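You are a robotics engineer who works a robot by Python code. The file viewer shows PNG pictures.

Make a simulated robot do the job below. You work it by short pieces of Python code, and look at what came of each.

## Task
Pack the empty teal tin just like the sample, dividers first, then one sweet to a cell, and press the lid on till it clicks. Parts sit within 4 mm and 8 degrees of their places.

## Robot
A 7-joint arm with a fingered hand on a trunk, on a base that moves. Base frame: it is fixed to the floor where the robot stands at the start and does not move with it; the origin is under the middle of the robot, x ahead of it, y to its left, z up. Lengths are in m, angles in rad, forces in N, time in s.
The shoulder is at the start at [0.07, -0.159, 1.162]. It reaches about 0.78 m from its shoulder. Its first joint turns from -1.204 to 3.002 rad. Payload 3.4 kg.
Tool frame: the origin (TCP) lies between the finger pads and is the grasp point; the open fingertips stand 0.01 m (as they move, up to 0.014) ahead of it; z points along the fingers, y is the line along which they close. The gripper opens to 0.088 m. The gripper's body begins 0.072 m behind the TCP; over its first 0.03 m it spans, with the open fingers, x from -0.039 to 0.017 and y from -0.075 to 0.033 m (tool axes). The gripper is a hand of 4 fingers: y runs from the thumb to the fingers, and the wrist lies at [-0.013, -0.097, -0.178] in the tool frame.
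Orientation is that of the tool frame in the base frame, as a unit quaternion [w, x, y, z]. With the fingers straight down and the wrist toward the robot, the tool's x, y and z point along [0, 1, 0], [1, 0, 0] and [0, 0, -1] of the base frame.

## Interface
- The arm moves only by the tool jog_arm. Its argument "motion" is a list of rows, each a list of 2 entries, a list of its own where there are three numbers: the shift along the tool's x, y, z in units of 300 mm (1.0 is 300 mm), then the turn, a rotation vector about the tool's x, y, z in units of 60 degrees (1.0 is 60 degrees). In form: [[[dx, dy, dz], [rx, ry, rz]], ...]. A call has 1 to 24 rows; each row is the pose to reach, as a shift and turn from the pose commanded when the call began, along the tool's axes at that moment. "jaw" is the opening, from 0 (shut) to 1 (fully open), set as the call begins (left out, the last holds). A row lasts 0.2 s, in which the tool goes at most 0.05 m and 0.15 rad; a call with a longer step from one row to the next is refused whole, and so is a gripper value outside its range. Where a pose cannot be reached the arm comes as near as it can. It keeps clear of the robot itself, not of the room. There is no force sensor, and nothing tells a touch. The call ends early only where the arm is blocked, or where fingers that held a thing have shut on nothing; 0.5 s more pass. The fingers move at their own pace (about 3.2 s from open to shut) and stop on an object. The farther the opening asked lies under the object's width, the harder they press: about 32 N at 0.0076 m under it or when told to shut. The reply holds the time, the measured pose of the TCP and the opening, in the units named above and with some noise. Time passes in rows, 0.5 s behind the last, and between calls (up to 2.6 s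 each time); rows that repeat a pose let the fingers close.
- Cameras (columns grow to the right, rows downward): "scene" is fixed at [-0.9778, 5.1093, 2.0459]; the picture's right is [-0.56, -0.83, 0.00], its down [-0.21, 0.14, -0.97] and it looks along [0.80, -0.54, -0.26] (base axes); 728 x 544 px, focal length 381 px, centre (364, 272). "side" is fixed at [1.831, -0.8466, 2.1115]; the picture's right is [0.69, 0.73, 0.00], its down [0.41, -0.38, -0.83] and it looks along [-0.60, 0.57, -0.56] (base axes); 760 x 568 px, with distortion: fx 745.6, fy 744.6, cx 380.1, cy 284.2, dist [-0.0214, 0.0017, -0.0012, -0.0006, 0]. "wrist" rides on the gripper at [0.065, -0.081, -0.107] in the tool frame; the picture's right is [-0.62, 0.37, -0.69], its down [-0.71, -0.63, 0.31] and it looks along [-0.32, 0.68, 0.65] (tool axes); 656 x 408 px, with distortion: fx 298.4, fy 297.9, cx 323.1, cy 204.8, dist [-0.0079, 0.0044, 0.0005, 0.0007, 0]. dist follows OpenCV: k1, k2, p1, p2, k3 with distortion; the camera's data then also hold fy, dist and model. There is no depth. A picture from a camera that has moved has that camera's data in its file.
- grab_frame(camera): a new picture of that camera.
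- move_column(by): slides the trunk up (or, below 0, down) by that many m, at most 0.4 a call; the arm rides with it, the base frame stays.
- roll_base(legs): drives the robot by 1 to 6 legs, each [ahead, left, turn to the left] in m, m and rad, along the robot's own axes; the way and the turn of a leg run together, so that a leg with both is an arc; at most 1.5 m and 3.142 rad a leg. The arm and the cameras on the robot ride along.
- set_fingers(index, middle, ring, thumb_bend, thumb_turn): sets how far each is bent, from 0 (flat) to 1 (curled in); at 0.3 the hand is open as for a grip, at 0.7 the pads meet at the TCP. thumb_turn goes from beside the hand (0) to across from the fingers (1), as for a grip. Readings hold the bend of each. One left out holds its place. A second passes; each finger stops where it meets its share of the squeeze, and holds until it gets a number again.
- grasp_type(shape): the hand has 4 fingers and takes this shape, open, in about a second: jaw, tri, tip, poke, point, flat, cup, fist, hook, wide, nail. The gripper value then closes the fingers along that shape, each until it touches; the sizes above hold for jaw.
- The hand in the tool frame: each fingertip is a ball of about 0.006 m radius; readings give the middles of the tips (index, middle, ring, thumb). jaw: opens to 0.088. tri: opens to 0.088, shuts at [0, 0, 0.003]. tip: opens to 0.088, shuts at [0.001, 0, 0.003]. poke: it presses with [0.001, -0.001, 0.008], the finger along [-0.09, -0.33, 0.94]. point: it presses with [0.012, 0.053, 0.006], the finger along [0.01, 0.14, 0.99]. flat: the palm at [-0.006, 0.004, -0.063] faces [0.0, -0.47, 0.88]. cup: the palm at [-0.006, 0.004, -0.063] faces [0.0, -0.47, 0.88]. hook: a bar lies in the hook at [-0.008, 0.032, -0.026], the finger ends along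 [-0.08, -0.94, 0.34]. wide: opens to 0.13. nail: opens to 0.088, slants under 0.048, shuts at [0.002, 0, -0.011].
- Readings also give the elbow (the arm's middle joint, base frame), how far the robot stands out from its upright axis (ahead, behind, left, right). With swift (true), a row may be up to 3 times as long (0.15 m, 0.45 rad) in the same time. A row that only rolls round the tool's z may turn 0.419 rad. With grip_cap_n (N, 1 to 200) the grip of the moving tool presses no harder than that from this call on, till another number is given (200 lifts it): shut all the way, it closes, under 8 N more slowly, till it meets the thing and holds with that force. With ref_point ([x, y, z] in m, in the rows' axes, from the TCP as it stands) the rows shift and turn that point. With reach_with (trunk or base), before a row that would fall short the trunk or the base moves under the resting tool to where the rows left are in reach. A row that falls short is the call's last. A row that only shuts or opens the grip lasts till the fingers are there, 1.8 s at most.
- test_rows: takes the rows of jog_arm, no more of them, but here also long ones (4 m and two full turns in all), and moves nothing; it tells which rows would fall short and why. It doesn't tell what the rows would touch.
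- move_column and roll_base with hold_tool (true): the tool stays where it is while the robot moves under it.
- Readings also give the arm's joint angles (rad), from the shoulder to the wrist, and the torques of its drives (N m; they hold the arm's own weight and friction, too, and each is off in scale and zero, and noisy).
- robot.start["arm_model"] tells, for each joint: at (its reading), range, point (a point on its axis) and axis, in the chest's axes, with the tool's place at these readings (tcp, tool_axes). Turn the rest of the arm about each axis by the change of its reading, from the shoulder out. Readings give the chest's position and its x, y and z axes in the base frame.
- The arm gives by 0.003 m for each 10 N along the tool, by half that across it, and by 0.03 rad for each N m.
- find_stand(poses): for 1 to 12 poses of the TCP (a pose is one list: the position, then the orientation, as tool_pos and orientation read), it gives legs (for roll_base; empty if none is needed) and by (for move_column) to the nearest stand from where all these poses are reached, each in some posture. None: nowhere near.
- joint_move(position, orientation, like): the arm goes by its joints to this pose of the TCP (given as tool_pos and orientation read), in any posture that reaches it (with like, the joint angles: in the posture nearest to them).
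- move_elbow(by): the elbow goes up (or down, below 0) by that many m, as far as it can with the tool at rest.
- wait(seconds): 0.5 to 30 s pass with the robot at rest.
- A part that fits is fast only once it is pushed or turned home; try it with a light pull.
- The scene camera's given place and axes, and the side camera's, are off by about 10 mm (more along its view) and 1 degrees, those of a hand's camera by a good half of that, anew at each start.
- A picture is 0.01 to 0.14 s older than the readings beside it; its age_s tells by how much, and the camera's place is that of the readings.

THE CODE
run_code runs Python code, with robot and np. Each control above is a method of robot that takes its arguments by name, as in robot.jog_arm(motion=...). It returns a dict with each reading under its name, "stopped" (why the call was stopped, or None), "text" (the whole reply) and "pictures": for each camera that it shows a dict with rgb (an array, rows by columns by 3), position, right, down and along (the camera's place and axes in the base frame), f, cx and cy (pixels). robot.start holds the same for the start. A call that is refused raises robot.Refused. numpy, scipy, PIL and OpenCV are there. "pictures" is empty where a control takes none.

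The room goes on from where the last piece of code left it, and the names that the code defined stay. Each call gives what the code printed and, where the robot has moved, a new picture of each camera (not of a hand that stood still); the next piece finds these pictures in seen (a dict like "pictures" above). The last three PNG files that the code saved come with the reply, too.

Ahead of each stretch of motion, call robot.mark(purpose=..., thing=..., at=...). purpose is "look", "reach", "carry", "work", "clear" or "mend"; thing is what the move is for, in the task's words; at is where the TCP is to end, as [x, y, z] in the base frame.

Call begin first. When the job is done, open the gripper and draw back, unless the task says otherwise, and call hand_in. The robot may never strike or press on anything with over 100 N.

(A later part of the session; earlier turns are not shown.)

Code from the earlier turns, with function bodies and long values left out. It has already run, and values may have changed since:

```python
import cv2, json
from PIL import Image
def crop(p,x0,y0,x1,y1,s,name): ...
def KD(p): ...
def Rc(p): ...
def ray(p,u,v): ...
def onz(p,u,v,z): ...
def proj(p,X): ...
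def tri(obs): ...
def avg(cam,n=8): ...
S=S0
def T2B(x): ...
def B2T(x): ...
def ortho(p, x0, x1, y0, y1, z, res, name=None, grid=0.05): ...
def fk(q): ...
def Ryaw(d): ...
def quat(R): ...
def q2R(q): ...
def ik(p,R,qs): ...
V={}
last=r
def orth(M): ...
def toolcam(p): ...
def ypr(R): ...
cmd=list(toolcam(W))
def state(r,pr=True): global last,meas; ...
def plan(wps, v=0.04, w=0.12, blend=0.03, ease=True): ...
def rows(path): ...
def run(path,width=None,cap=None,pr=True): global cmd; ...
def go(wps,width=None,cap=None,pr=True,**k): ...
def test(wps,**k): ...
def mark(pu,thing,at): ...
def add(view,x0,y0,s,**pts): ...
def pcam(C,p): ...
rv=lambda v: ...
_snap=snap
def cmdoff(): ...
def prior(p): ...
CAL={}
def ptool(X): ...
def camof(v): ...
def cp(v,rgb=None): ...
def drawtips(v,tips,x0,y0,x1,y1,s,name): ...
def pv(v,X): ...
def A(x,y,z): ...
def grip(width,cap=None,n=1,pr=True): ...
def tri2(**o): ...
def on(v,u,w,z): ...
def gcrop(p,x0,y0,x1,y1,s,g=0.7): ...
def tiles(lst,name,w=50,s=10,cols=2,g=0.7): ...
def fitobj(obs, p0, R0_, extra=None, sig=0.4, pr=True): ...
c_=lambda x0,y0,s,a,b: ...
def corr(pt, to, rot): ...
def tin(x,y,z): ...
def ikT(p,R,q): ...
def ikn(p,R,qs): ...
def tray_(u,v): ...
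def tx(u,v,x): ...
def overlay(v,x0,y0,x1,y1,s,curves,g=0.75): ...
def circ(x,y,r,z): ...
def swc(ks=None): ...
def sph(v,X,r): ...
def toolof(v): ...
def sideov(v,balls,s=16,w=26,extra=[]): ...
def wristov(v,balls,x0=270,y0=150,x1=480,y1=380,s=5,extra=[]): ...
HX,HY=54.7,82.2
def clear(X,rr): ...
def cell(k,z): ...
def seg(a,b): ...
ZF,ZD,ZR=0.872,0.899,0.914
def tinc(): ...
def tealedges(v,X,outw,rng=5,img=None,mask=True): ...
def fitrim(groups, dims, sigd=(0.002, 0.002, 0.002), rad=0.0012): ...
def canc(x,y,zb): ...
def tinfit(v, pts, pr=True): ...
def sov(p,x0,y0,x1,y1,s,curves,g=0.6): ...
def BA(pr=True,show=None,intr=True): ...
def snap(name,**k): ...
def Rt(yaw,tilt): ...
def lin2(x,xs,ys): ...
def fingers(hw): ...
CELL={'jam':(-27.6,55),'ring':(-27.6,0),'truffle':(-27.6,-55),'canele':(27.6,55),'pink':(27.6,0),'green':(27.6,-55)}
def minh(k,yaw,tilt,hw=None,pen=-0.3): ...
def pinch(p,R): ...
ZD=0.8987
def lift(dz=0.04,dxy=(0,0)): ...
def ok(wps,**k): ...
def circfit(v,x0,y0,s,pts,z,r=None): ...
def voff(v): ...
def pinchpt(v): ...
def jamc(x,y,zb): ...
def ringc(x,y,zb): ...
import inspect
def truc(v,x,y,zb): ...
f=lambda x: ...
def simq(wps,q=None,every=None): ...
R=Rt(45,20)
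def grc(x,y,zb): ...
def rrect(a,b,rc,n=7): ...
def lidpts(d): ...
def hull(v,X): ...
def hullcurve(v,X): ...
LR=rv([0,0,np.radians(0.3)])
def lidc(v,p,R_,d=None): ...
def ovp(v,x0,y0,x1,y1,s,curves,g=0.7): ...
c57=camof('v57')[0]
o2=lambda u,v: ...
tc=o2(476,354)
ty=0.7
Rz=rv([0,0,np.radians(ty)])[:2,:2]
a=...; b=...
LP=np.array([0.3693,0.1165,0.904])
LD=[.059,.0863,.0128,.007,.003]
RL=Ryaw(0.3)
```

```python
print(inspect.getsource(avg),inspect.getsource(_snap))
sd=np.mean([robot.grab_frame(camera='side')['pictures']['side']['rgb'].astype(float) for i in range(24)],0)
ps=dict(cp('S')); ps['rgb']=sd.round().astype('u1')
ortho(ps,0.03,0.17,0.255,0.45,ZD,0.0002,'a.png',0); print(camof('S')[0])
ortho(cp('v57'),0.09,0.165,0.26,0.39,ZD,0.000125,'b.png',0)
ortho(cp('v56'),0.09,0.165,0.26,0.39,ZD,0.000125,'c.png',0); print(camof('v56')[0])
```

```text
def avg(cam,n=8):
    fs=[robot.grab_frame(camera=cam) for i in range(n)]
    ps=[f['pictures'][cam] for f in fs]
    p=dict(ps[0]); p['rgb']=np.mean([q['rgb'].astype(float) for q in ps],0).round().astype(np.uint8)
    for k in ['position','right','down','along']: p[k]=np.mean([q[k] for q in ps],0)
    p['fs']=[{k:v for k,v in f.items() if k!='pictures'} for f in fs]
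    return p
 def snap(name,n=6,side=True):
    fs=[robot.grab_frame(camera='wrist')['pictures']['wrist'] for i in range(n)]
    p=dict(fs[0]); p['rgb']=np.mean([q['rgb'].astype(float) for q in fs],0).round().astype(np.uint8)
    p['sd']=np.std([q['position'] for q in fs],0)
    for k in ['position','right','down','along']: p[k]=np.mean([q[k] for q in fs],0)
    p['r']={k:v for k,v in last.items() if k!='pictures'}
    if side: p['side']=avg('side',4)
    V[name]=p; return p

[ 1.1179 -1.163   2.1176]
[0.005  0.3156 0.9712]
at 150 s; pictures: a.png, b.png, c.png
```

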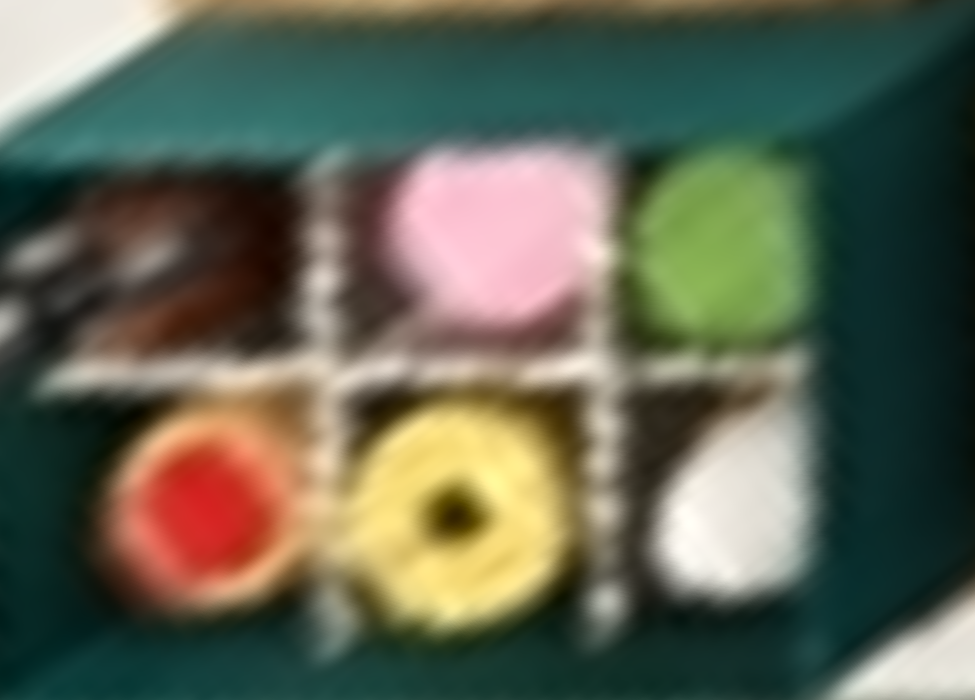

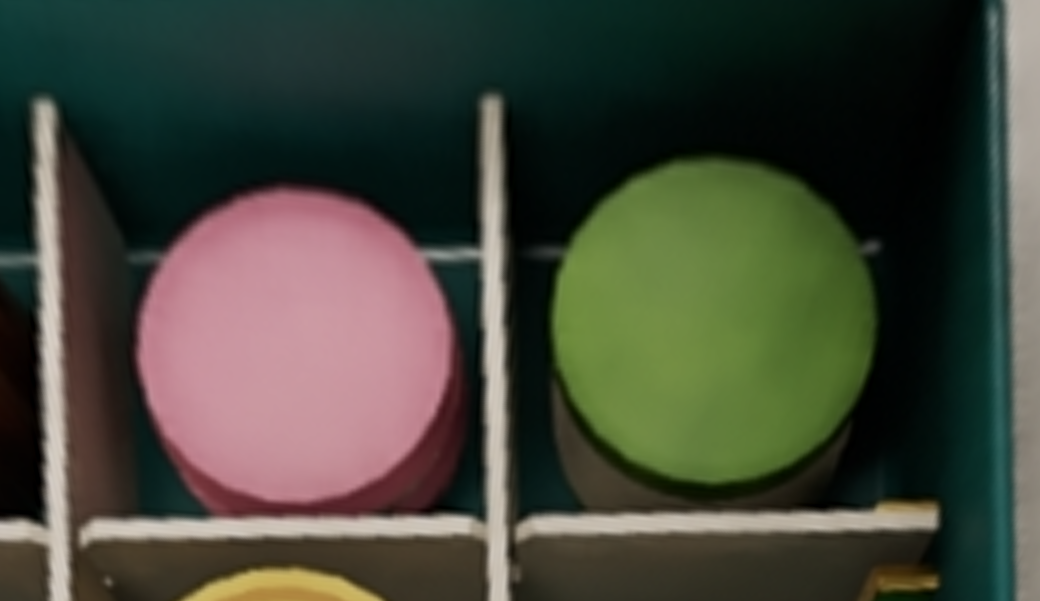

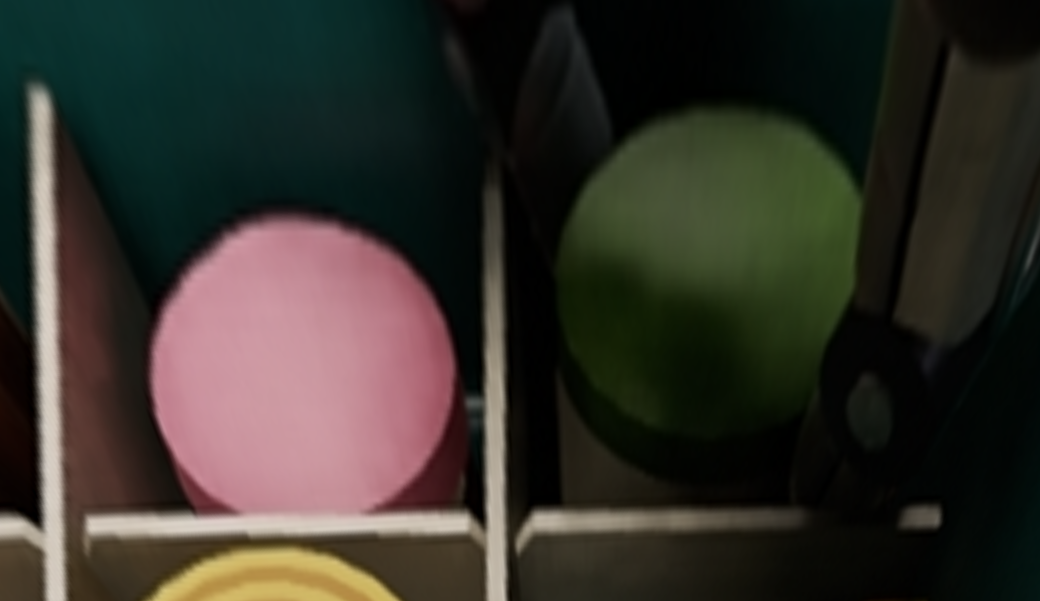

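```python
print(HX,HY,ZR)
ortho(cp('v57'),0.03,0.17,0.255,0.45,ZR,0.00016,'a.png',0)
im=np.array(Image.open('a.png')); im=(255*(im/255.)**0.6).astype('u1'); Image.fromarray(im).save('a.png')
im=ortho(cp('v57'),0.03,0.17,0.255,0.45,ZF,0.00016,None,0); im=(255*(im/255.)**0.45).astype('u1'); Image.fromarray(im).save('b.png')
Image.fromarray(gcrop(V['v57'],130,220,300,390,6,0.45)).save('c.png')
```

```text
54.7 82.2 0.914
at 150 s; pictures: a.png, b.png, c.png
```

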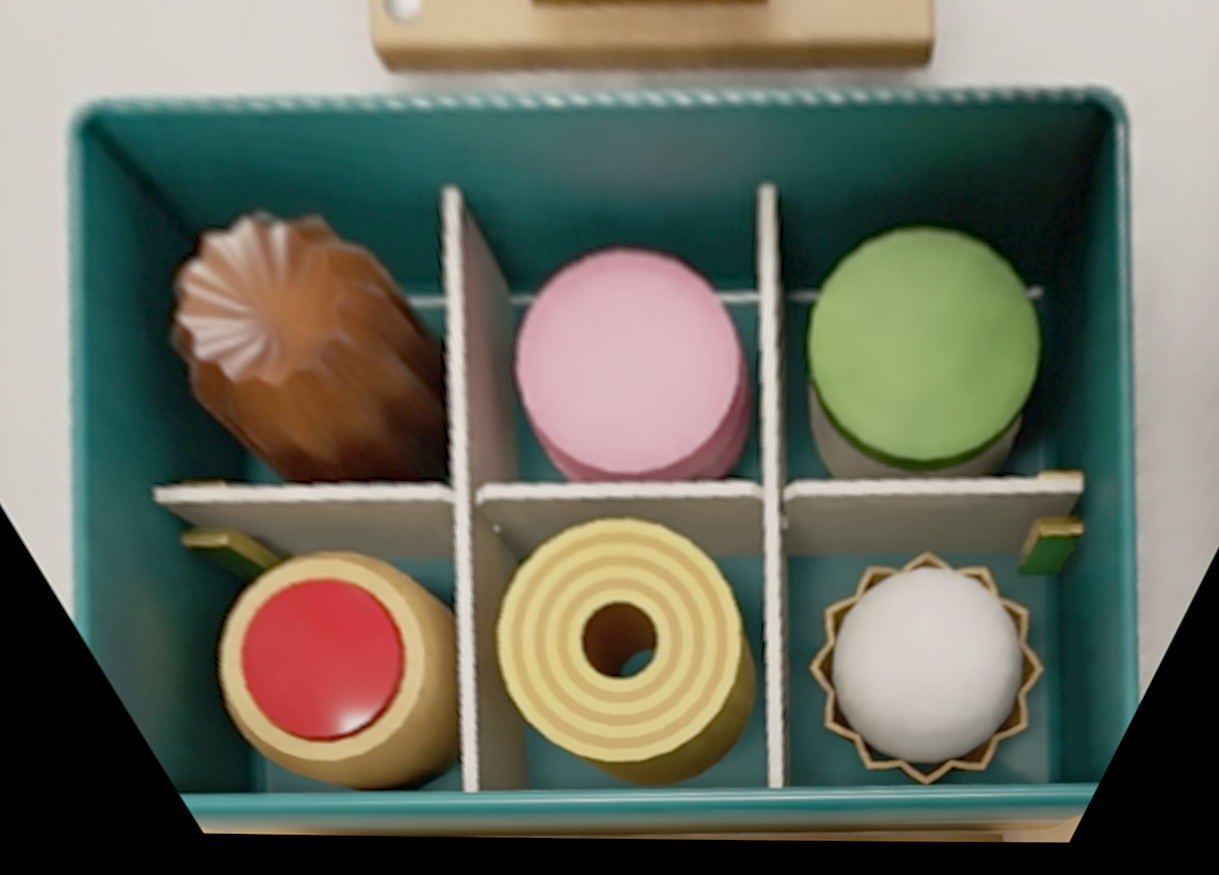

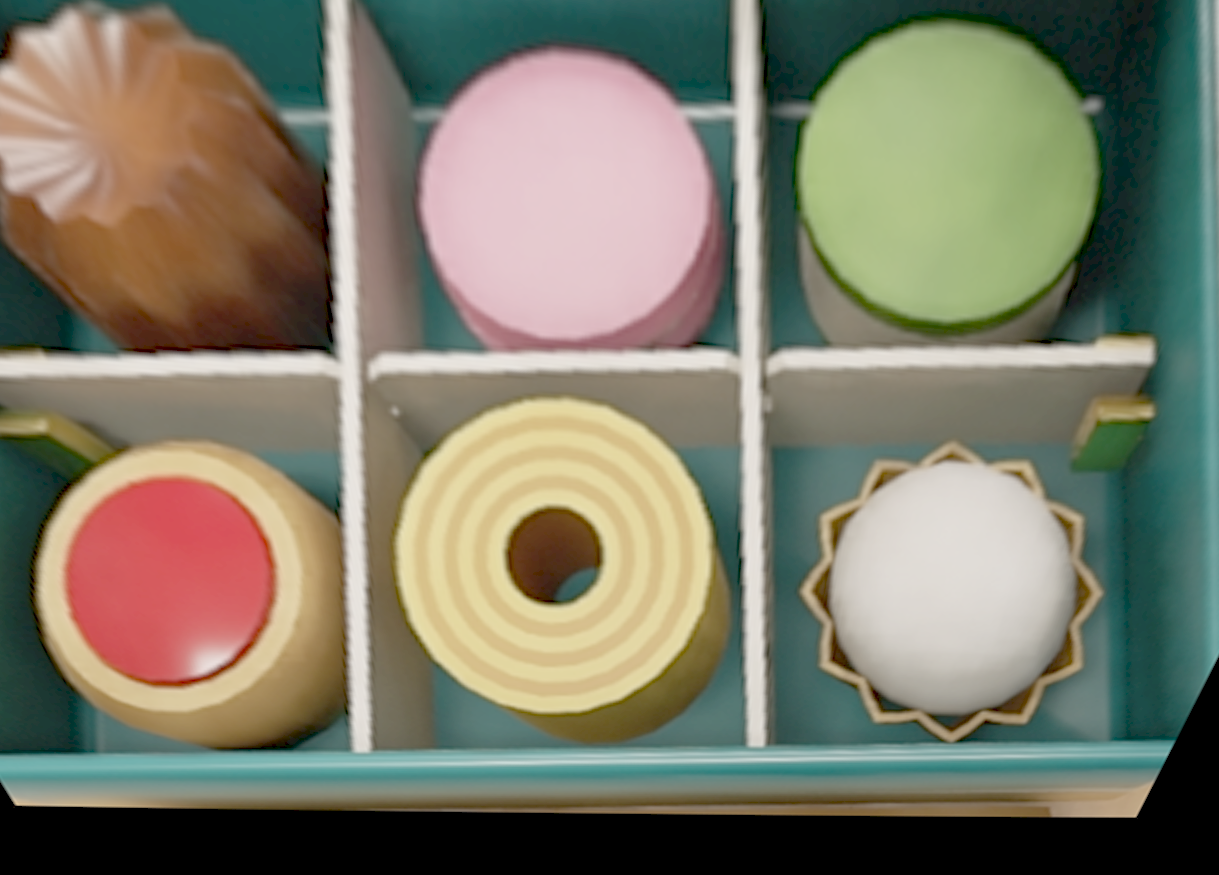

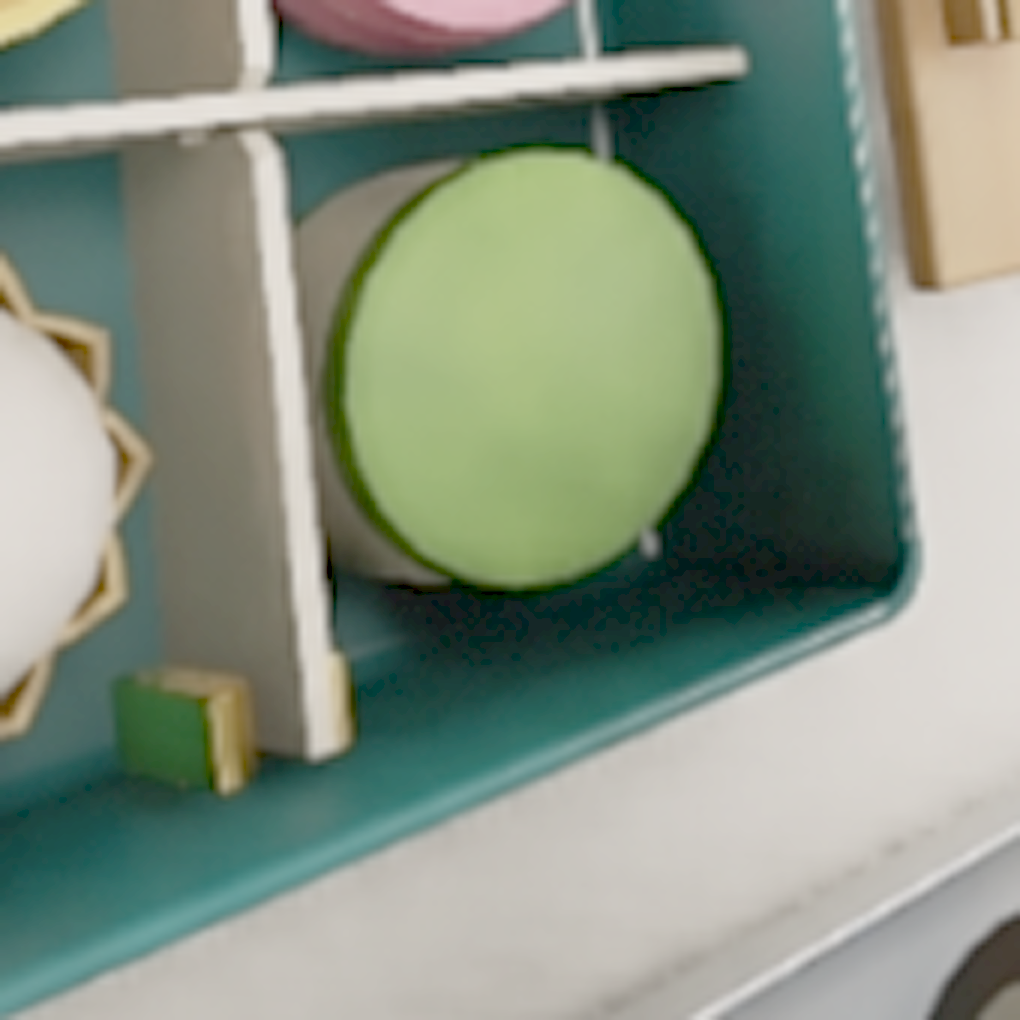

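```python
CELL['g2']=(24.7,-54.5)
for yaw in (42,45,48,51,54): print(yaw,[minh('g2',yaw,20,hw) for hw in (25,26,27)],[minh('green',yaw,20,hw) for hw in (25,26,27)])
g2=np.array([0.1250,0.3005]); R=Rt(48,20)
mark('mend','green cake',[g2[0],g2[1],0.90])
state(robot.grasp_type(shape='tip'),False)
offy=R@np.array([0,-0.0008,0])
go([pinch(np.r_[g2,0.945]-[0.0003,-0.0005,-0.0008]-offy,R),pinch(np.r_[g2,0.925]-[0.0003,-0.0005,-0.0008]-offy,R)],width=0.043,v=0.006,w=0.06,blend=0.008)
snap('v58'); pp=pinchpt('v58'); print(voff('v58'),pp)
ortho(cp('v58'),0.09,0.165,0.26,0.39,ZD,0.000125,'b.png',0.01); print(camof('v58')[0])
```

```text
42 [31.0, 31.5, 32.0] [27.0, 28.0, 29.0]
45 [30.0, 31.0, 31.5] [25.5, 26.5, 27.5]
48 [28.5, 29.0, 30.5] [26.0, 29.0, 34.0]
51 [31.5, 35.0, 39.5] [34.5, 38.0, 43.5]
54 [37.5, 41.0, 44.5] [39.5, 43.5, 45.5]
t 153.5 stopped None cmd [0.1245 0.3022 0.9283] [-20.   0.  48.] | cam [0.1225 0.3022 0.9269] [-19.81  -0.03  48.22] | read [0.1242 0.3026 0.9268] w 0.0426
  tips [[-0.0002, 0.0265, 0.0027], [-0.0074, -0.003, -0.0381], [-0.0213, -0.0063, -0.0456], [0.0001, -0.0281, 0.003]] bend [0.5, 0.93, 0.95, 0.51, 1.0]
  q [2.231, 0.628, 0.604, 2.246, 0.665, 0.635, -1.977] tau [8.54, -0.83, 4.44, -1.65, -0.32, 0.11, 0.07] trunk [-0.785, 0.055]
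[-0.0005 -0.0002 -0.0012] [0.1247 0.3014 0.9246]
[0.0013 0.3092 0.9989]
at 153 s; pictures: scene, wrist, side, b.png
```

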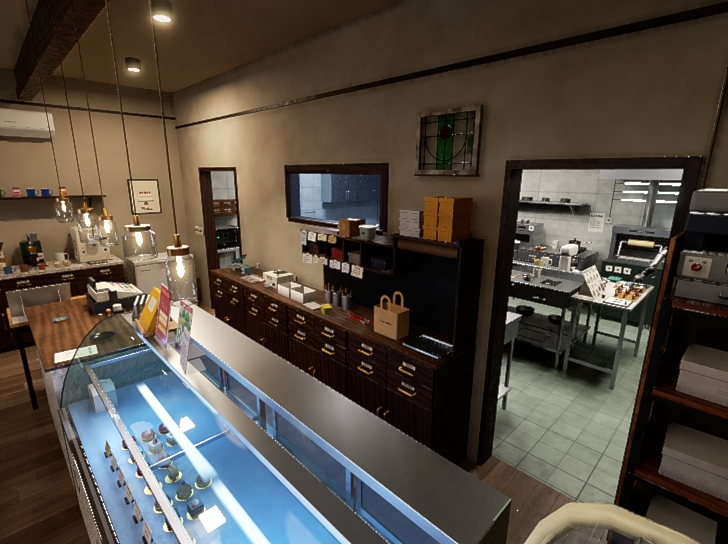

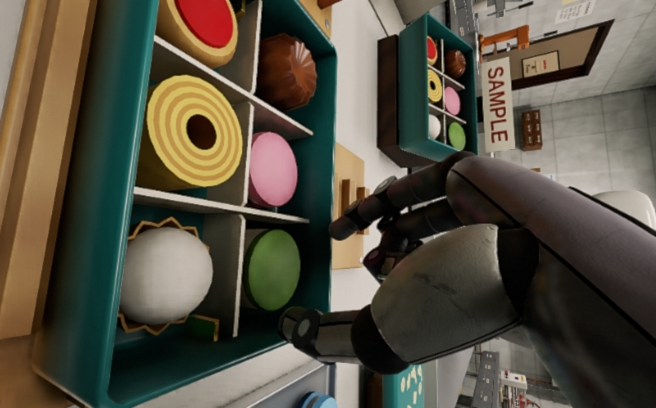

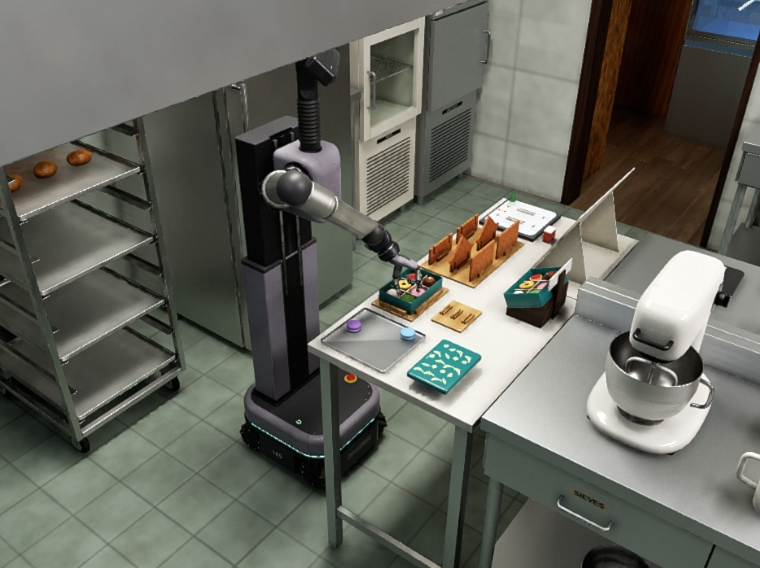

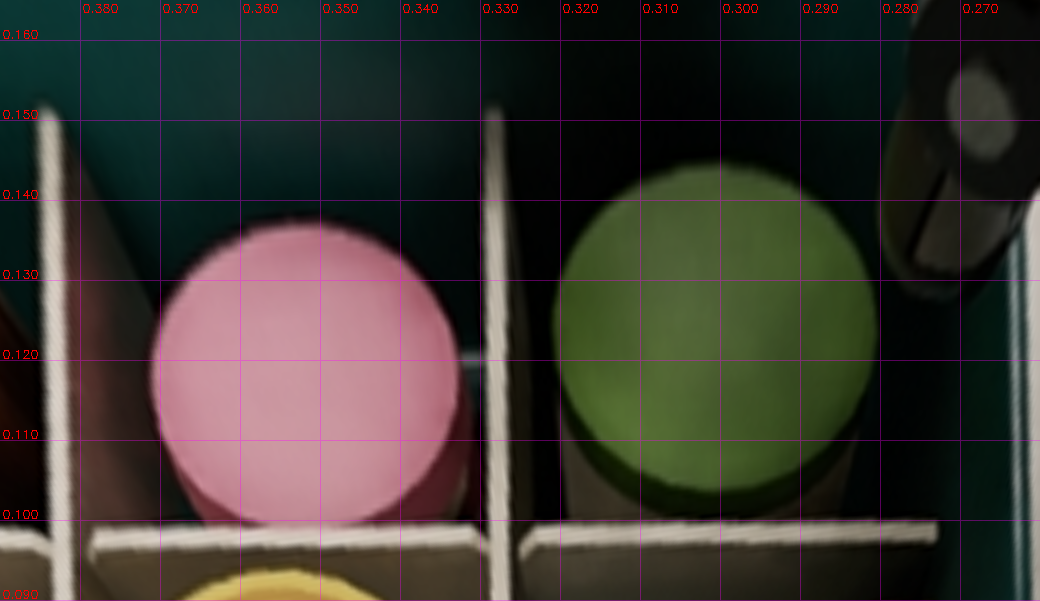

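```python
res=[]
for yaw in (46,48,50,52,54):
  for t in (20,25,30):
    for d in (0,0.5,1.0):
      for e in (0,-0.7):
        a=np.radians(yaw); CELL['g3']=(24.4+d*np.cos(a)-e*np.sin(a),-54.7+d*np.sin(a)+e*np.cos(a))
        X,rr=fingers(26.3); Y=X@Rt(yaw,t).T+[*CELL['g3'],24.5]; cl=clear(Y,rr); res.append((round(min(cl),1),np.round(cl,1).tolist(),yaw,t,d,e))
res.sort(reverse=True); print(*res[:14],sep='\n')
```

```text
(np.float64(-2.1), [-2.1, -2.0], 50, 20, 0.5, -0.7)
(np.float64(-2.2), [-1.9, -2.2], 50, 20, 0, -0.7)
(np.float64(-2.2), [-2.0, -2.2], 48, 20, 1.0, -0.7)
(np.float64(-2.5), [-1.7, -2.5], 48, 20, 0.5, -0.7)
(np.float64(-2.5), [-2.3, -2.5], 50, 25, 0, -0.7)
(np.float64(-2.5), [-2.5, -1.8], 50, 20, 1.0, -0.7)
(np.float64(-2.5), [-2.5, -2.2], 50, 25, 0.5, -0.7)
(np.float64(-2.5), [-2.5, -2.4], 50, 20, 0.5, 0)
(np.float64(-2.6), [-2.2, -2.6], 50, 20, 0, 0)
(np.float64(-2.6), [-2.3, -2.6], 52, 20, 0, -0.7)
(np.float64(-2.6), [-2.4, -2.6], 48, 25, 1.0, -0.7)
(np.float64(-2.6), [-2.6, -1.8], 52, 25, 0, -0.7)
(np.float64(-2.7), [-2.3, -2.7], 48, 20, 1.0, 0)
(np.float64(-2.7), [-2.7, -2.1], 52, 20, 0, 0)
at 153 s; pictures: none, as the robot has not moved
```

```python
R=Rt(49,20)
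tgt=cmd[0]+[0,0.0002,0.8968-pp[2]]
go([(tgt,R)],v=0.006,width=0.0395)
snap('v59'); pp=pinchpt('v59'); print(voff('v59'),pp)
im=ortho(cp('v59'),0.09,0.165,0.26,0.39,ZD,0.000125,None,0); im=(255*(im/255.)**0.55).astype('u1'); Image.fromarray(im).save('b.png'); print(camof('v59')[0])
Image.fromarray(gcrop(V['v59'],240,180,420,380,5,0.45)).save('a.png')
```

```text
t 155.1 stopped None cmd [0.1245 0.3024 0.9005] [-20.   0.  49.] | cam [0.1222 0.303  0.9008] [-19.91   0.    48.71] | read [0.1236 0.3025 0.9006] w 0.0388
  tips [[0.0008, 0.0244, 0.0025], [-0.0068, -0.0031, -0.0402], [-0.0213, -0.0063, -0.0456], [0.0004, -0.026, 0.0023]] bend [0.52, 0.93, 0.95, 0.53, 1.0]
  q [2.131, 0.63, 0.613, 2.224, 0.552, 0.658, -1.93] tau [8.28, -1.65, 4.13, -1.0, -0.22, 0.08, 0.11] trunk [-0.785, 0.055]
[-0.0007 -0.0001 -0.0004] [0.1245 0.3017 0.8976]
[0.001  0.3084 0.9719]
at 155 s; pictures: scene, wrist, side, b.png, a.png
```

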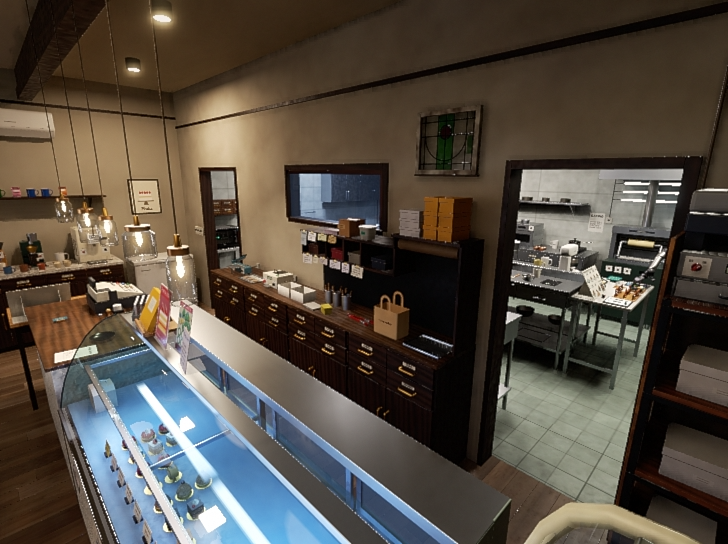

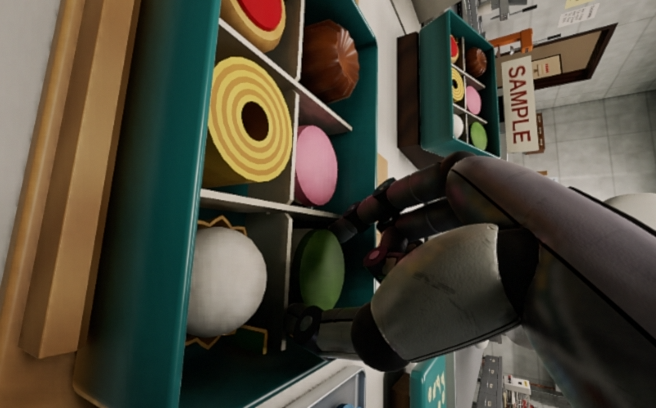

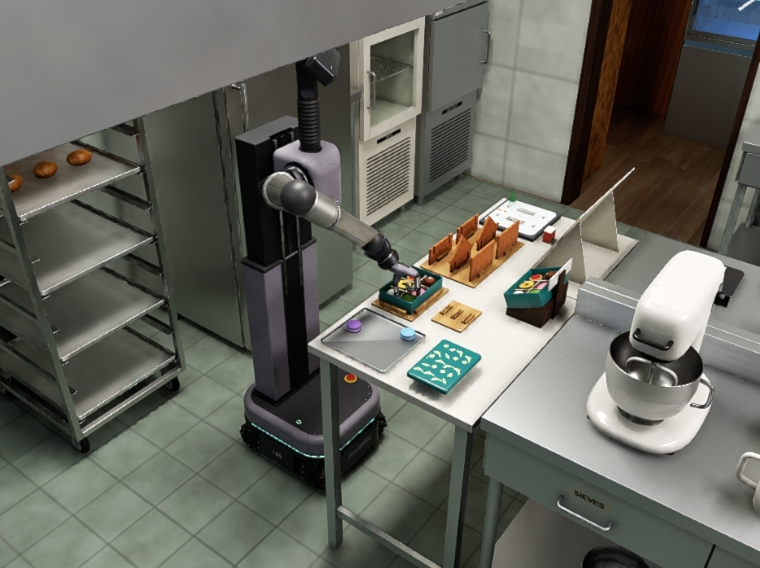

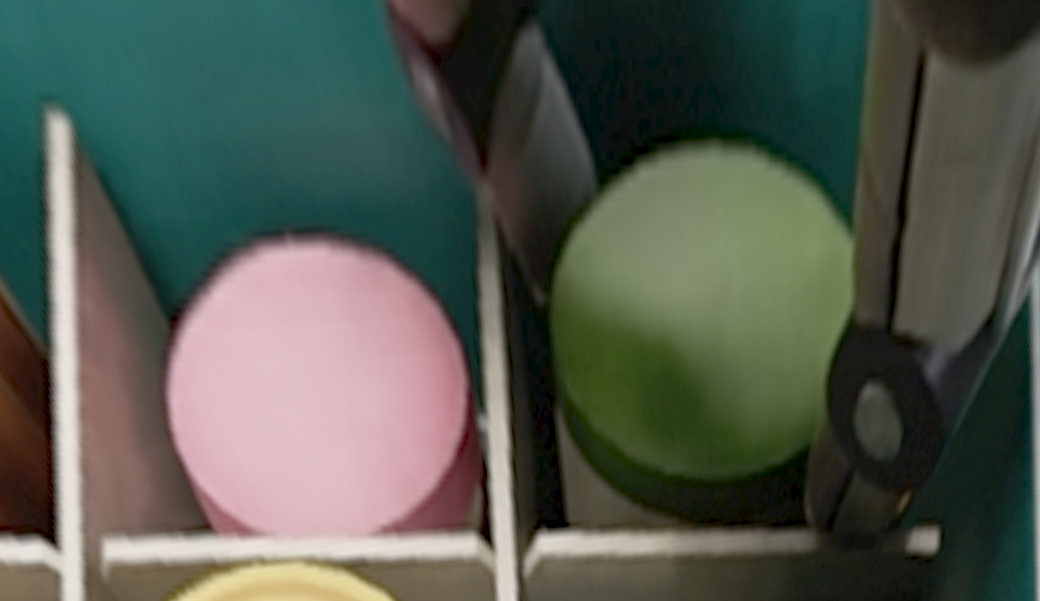

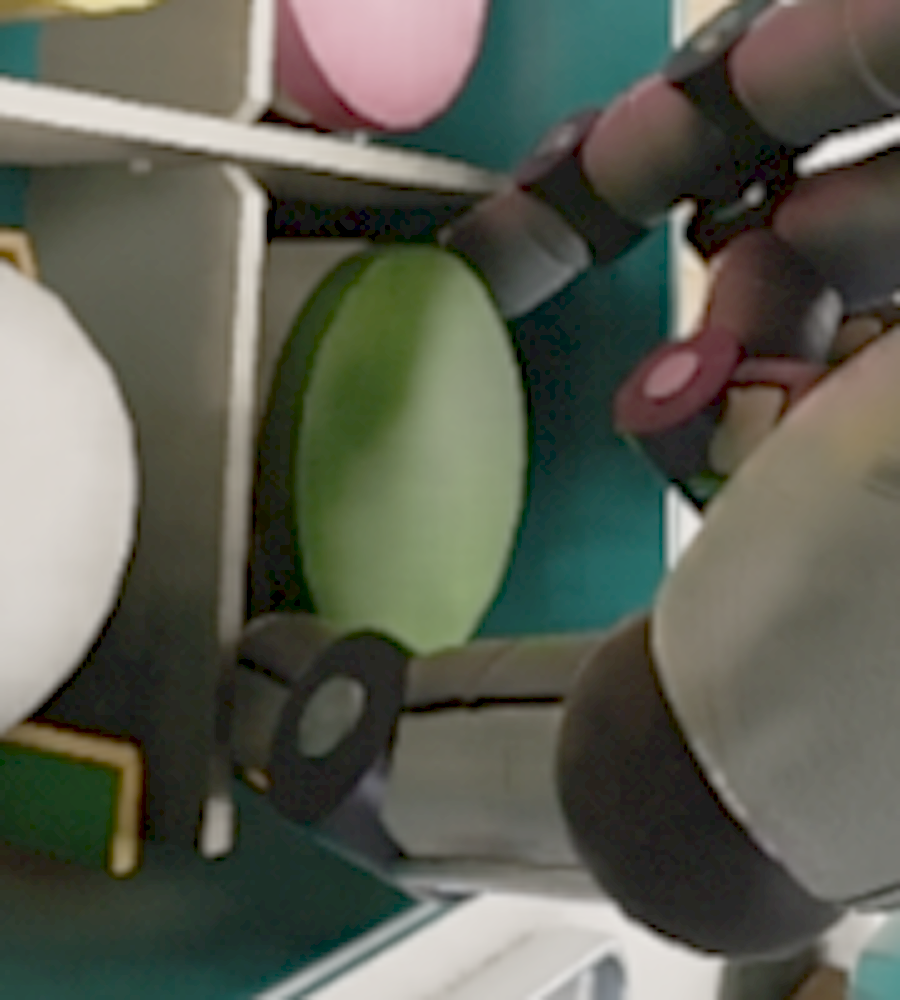

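```python
mark('clear','green cake',cmd[0]+[0.008,0,0.07])
p0=cmd[0].copy()
path=[(p0+[0.0003,0,0.003],R),(p0+[0.0008,0,0.008],R),(p0+[0.0015,0,0.016],R),(p0+[0.002,0,0.028],R),(p0+[0.004,0,0.044],Rt(46,17)),(p0+[0.007,0,0.06],Rt(42,12.5)),(p0+[0.009,0,0.07],Rt(40,10))]
run(path)
snap('v60')
ortho(cp('v60'),0.03,0.17,0.255,0.45,ZD,0.0002,'b.png',0.01); print(camof('v60')[0])
ortho(cp('v60'),0.09,0.165,0.26,0.39,ZD,0.000125,'c.png',0);
```

```text
t 157.1 stopped None cmd [0.1335 0.3024 0.9705] [-10.   0.  40.] | cam [0.1324 0.303  0.9717] [-9.91  0.17 40.12] | read [0.132  0.3026 0.9698] w 0.0393
  tips [[0.0008, 0.0244, 0.0025], [-0.0068, -0.0031, -0.0402], [-0.0213, -0.0063, -0.0456], [0.0008, -0.0273, 0.0024]] bend [0.52, 0.93, 0.95, 0.52, 1.0]
  q [2.41, 0.599, 0.557, 2.183, 1.091, 0.476, -2.087] tau [9.31, -2.15, 3.85, -2.48, -0.06, -0.19, 0.0] trunk [-0.785, 0.055]
[0.0217 0.3163 1.0578]
at 157 s; pictures: scene, wrist, side, b.png, c.png
```

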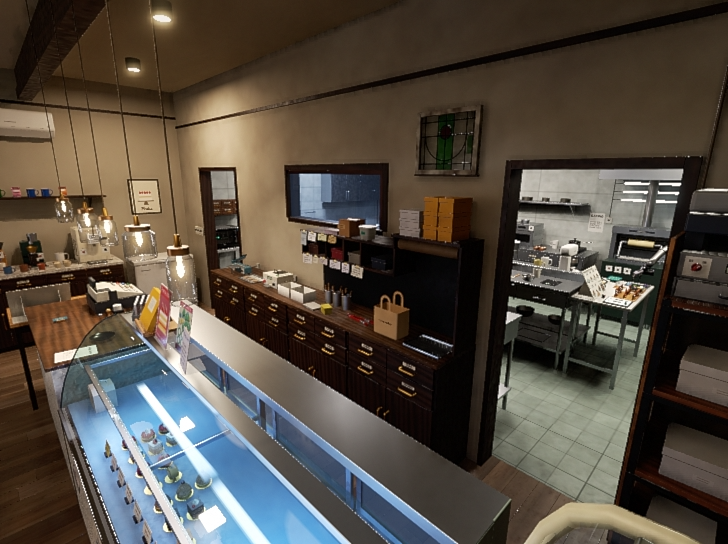

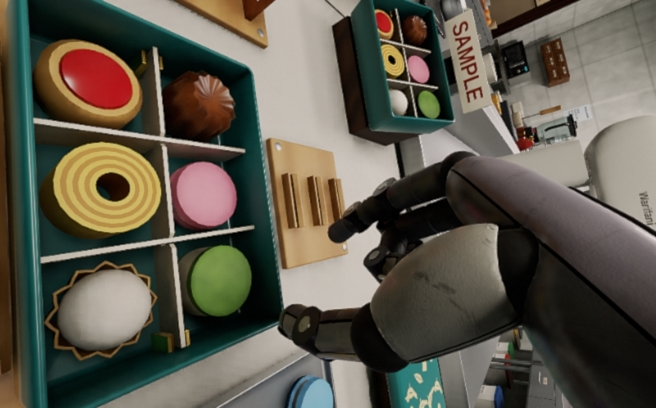

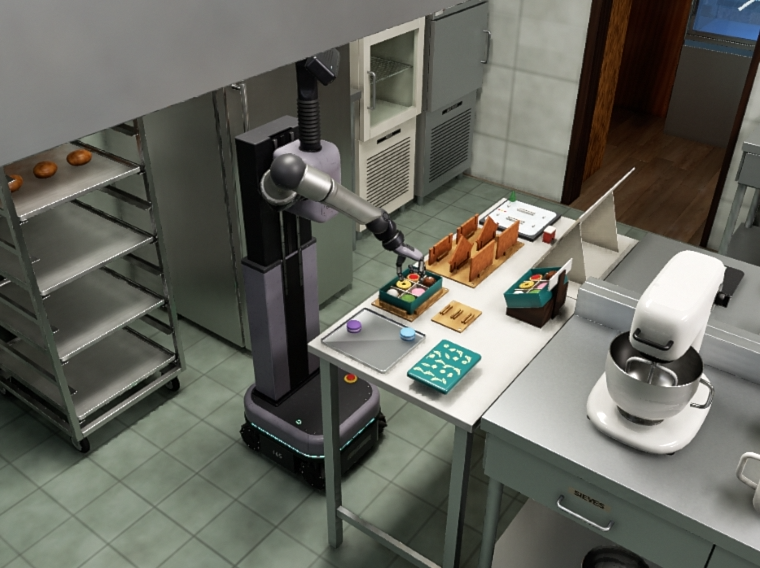

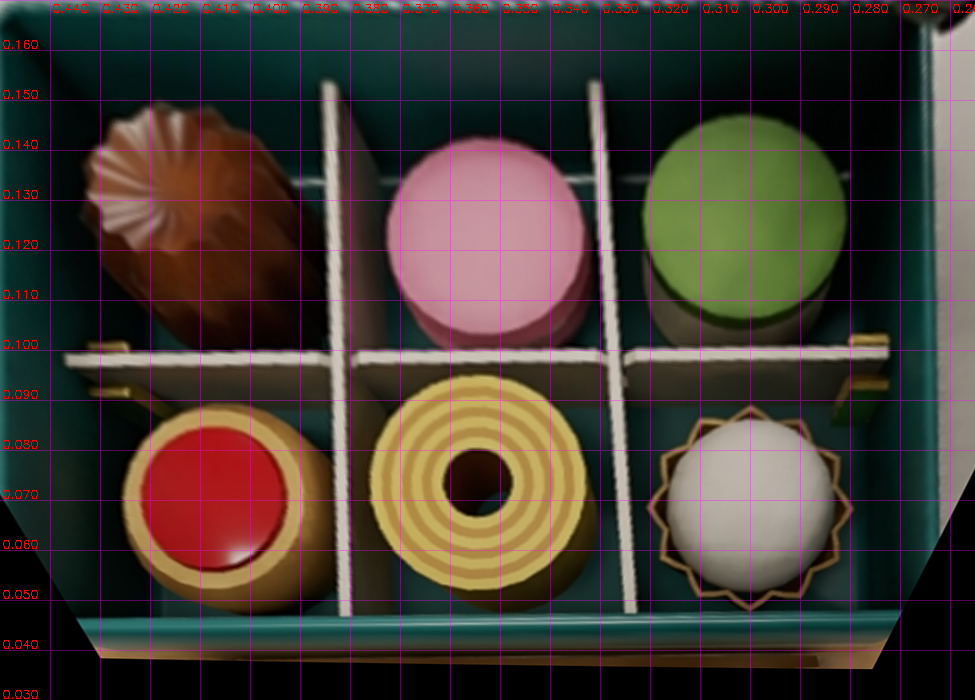

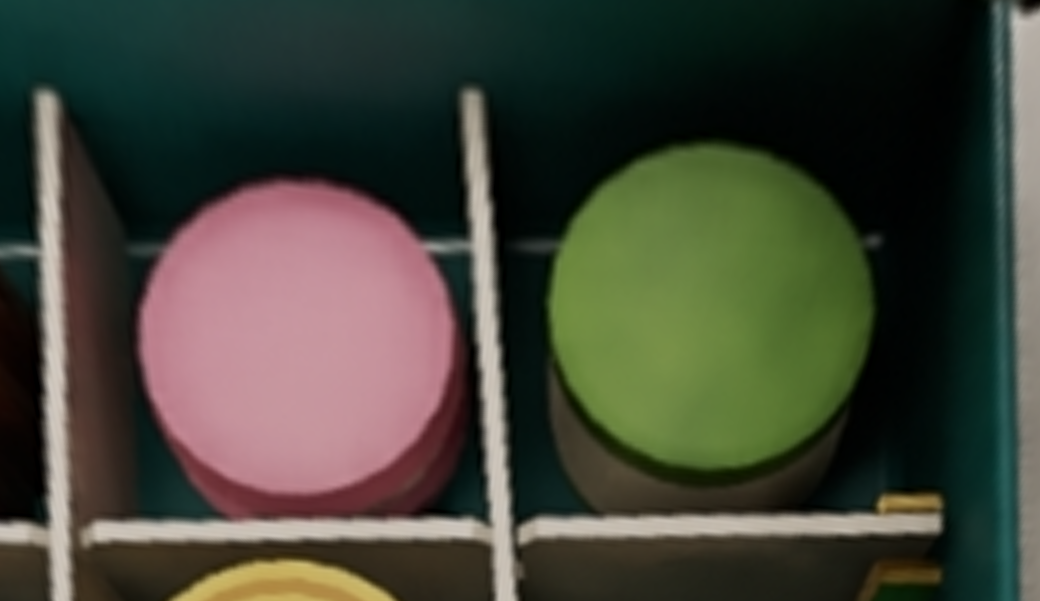

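```python
mark('reach','lid',[LP[0],LP[1]+0.005,0.888])
state(robot.grasp_type(shape='wide'),False)
R=Ryaw(0.3)
wps=[(A(LP[0]-0.015,LP[1]+0.018,0.94),R),(A(LP[0],LP[1]+0.005,0.912),R)]
ok(wps,v=0.035); go(wps,v=0.035,width=0.13)
snap('v61'); print(voff('v61'),toolof('v61')[0])
Image.fromarray(ovp('v61',0,0,656,408,2,lidc('v61',LP,LR))).save('a.png')
```

```text
t 160.5 stopped None cmd [0.3693 0.1223 0.9125] [0.  0.  0.3] | cam [0.3669 0.1232 0.9125] [0.09 0.07 0.38] | read [0.3665 0.1236 0.9103] w 0.1297
  tips [[0.0052, 0.0697, -0.0127], [-0.0093, 0.071, -0.0108], [-0.0227, 0.0718, -0.0143], [-0.0004, -0.0712, -0.0136]] bend [0.14, 0.15, 0.12, 0.0, 1.0]
  q [1.737, 0.506, 0.798, 0.838, 2.002, 0.555, -2.866] tau [13.46, -0.89, 3.26, -3.16, -0.09, -0.49, 0.08] trunk [-0.785, 0.055]
[-0.0012  0.0002 -0.001 ] [0.3681 0.1225 0.9115]
at 161 s; pictures: scene, wrist, side, a.png
```

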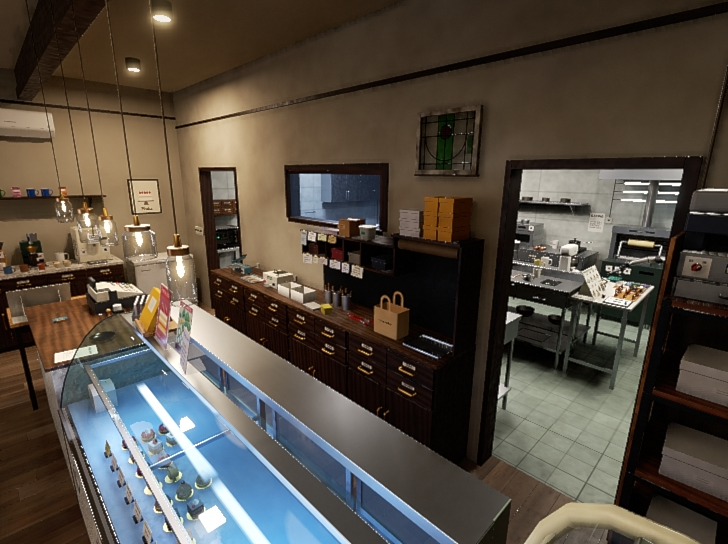

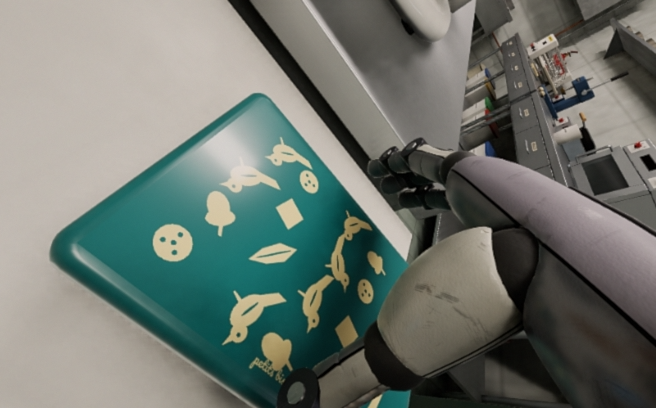

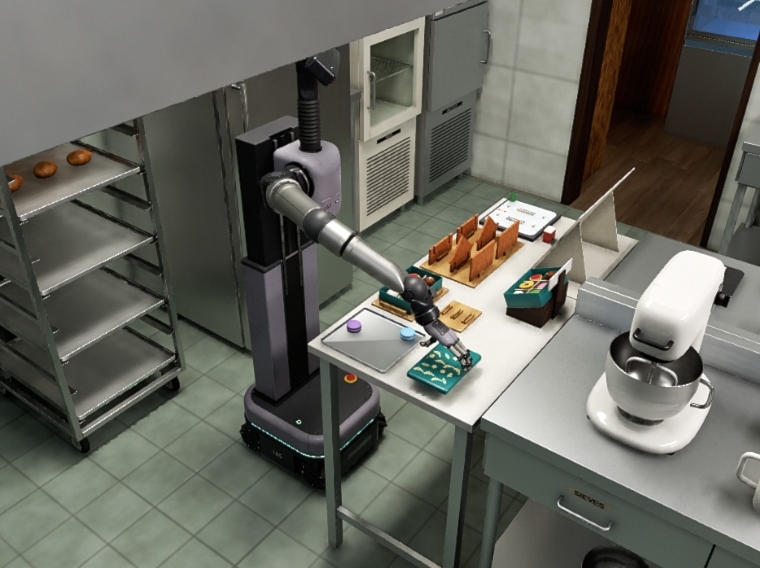

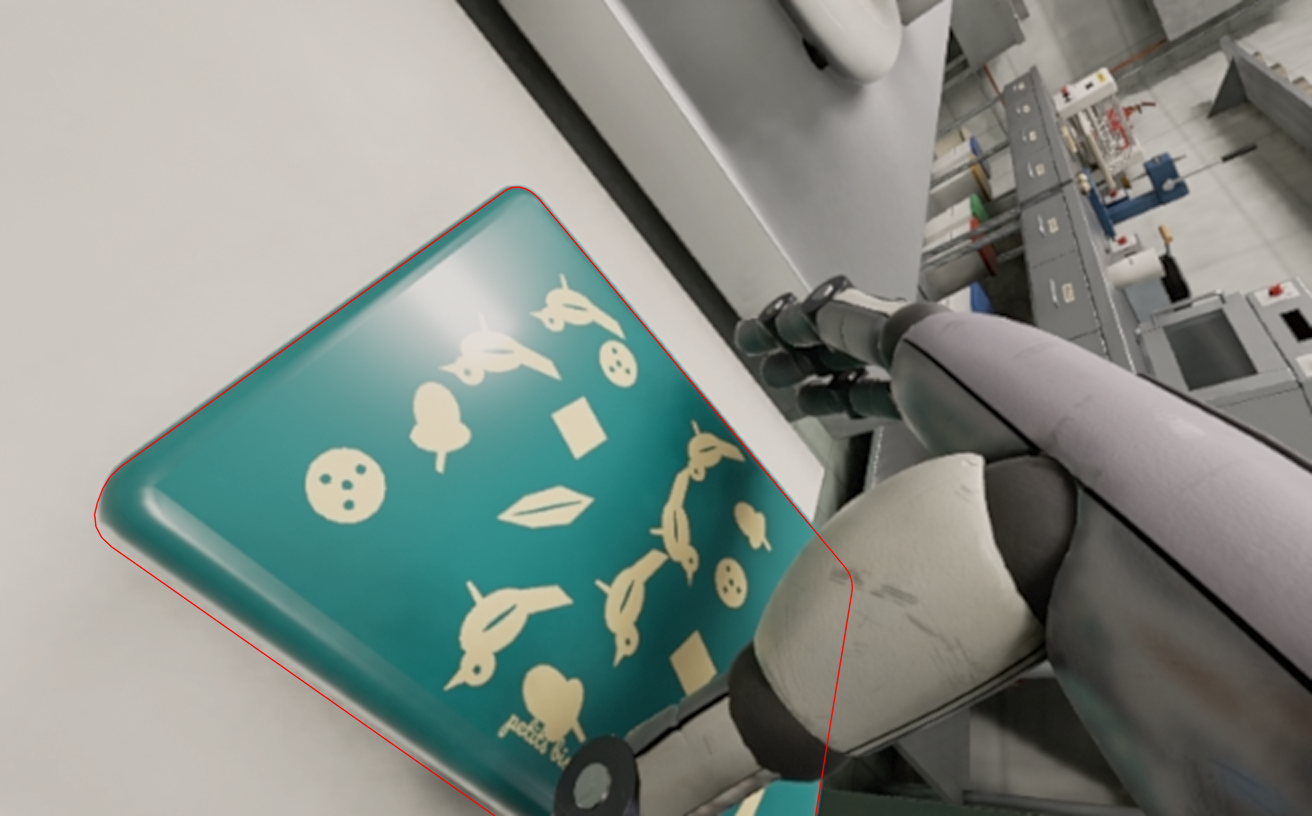

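```python
Image.fromarray(gcrop(V['v61'],350,120,490,230,8,0.5)).save('a.png')
a=gcrop(V['v61'],240,300,420,408,5,0.5); b=gcrop(V['v0'],240,300,420,408,5,0.5)
Image.fromarray(np.vstack([a,b])).save('b.png')
Image.fromarray(gcrop(V['v61']['side'],395,305,505,400,10,0.7)).save('c.png')
def toolray(u,v,x):
    K,D=KD(V['v61']); n=cv2.undistortPoints(np.array([[[u,v]]],float),K,D)[0,0]; d=CAL['mr']@np.r_[n,1]; return CAL['mp']+d*(x-CAL['mp'][0])/d[0]
print('thumb IP wide',toolray(297,393,.007),'MP',toolray(388,360,.004),'jaw IP',toolray(293,355,.007),'MP',toolray(375,335,.004))
print('idx DIP',toolray(389,153,.012),'PIP',toolray(414,146,.014))
print(ptool(last['fingertips']))
```

```text
thumb IP wide [ 0.007  -0.0554 -0.0243] MP [ 0.004  -0.0436 -0.0496] jaw IP [ 0.007  -0.0447 -0.015 ] MP [ 0.004  -0.0366 -0.0433]
idx DIP [ 0.012   0.0658 -0.0265] PIP [ 0.014   0.0538 -0.0452]
[[377.4015 168.3383]
 [388.8657 186.151 ]
 [405.8327 199.2106]
 [265.1281 464.1426]]
at 161 s; pictures: a.png, b.png, c.png
```

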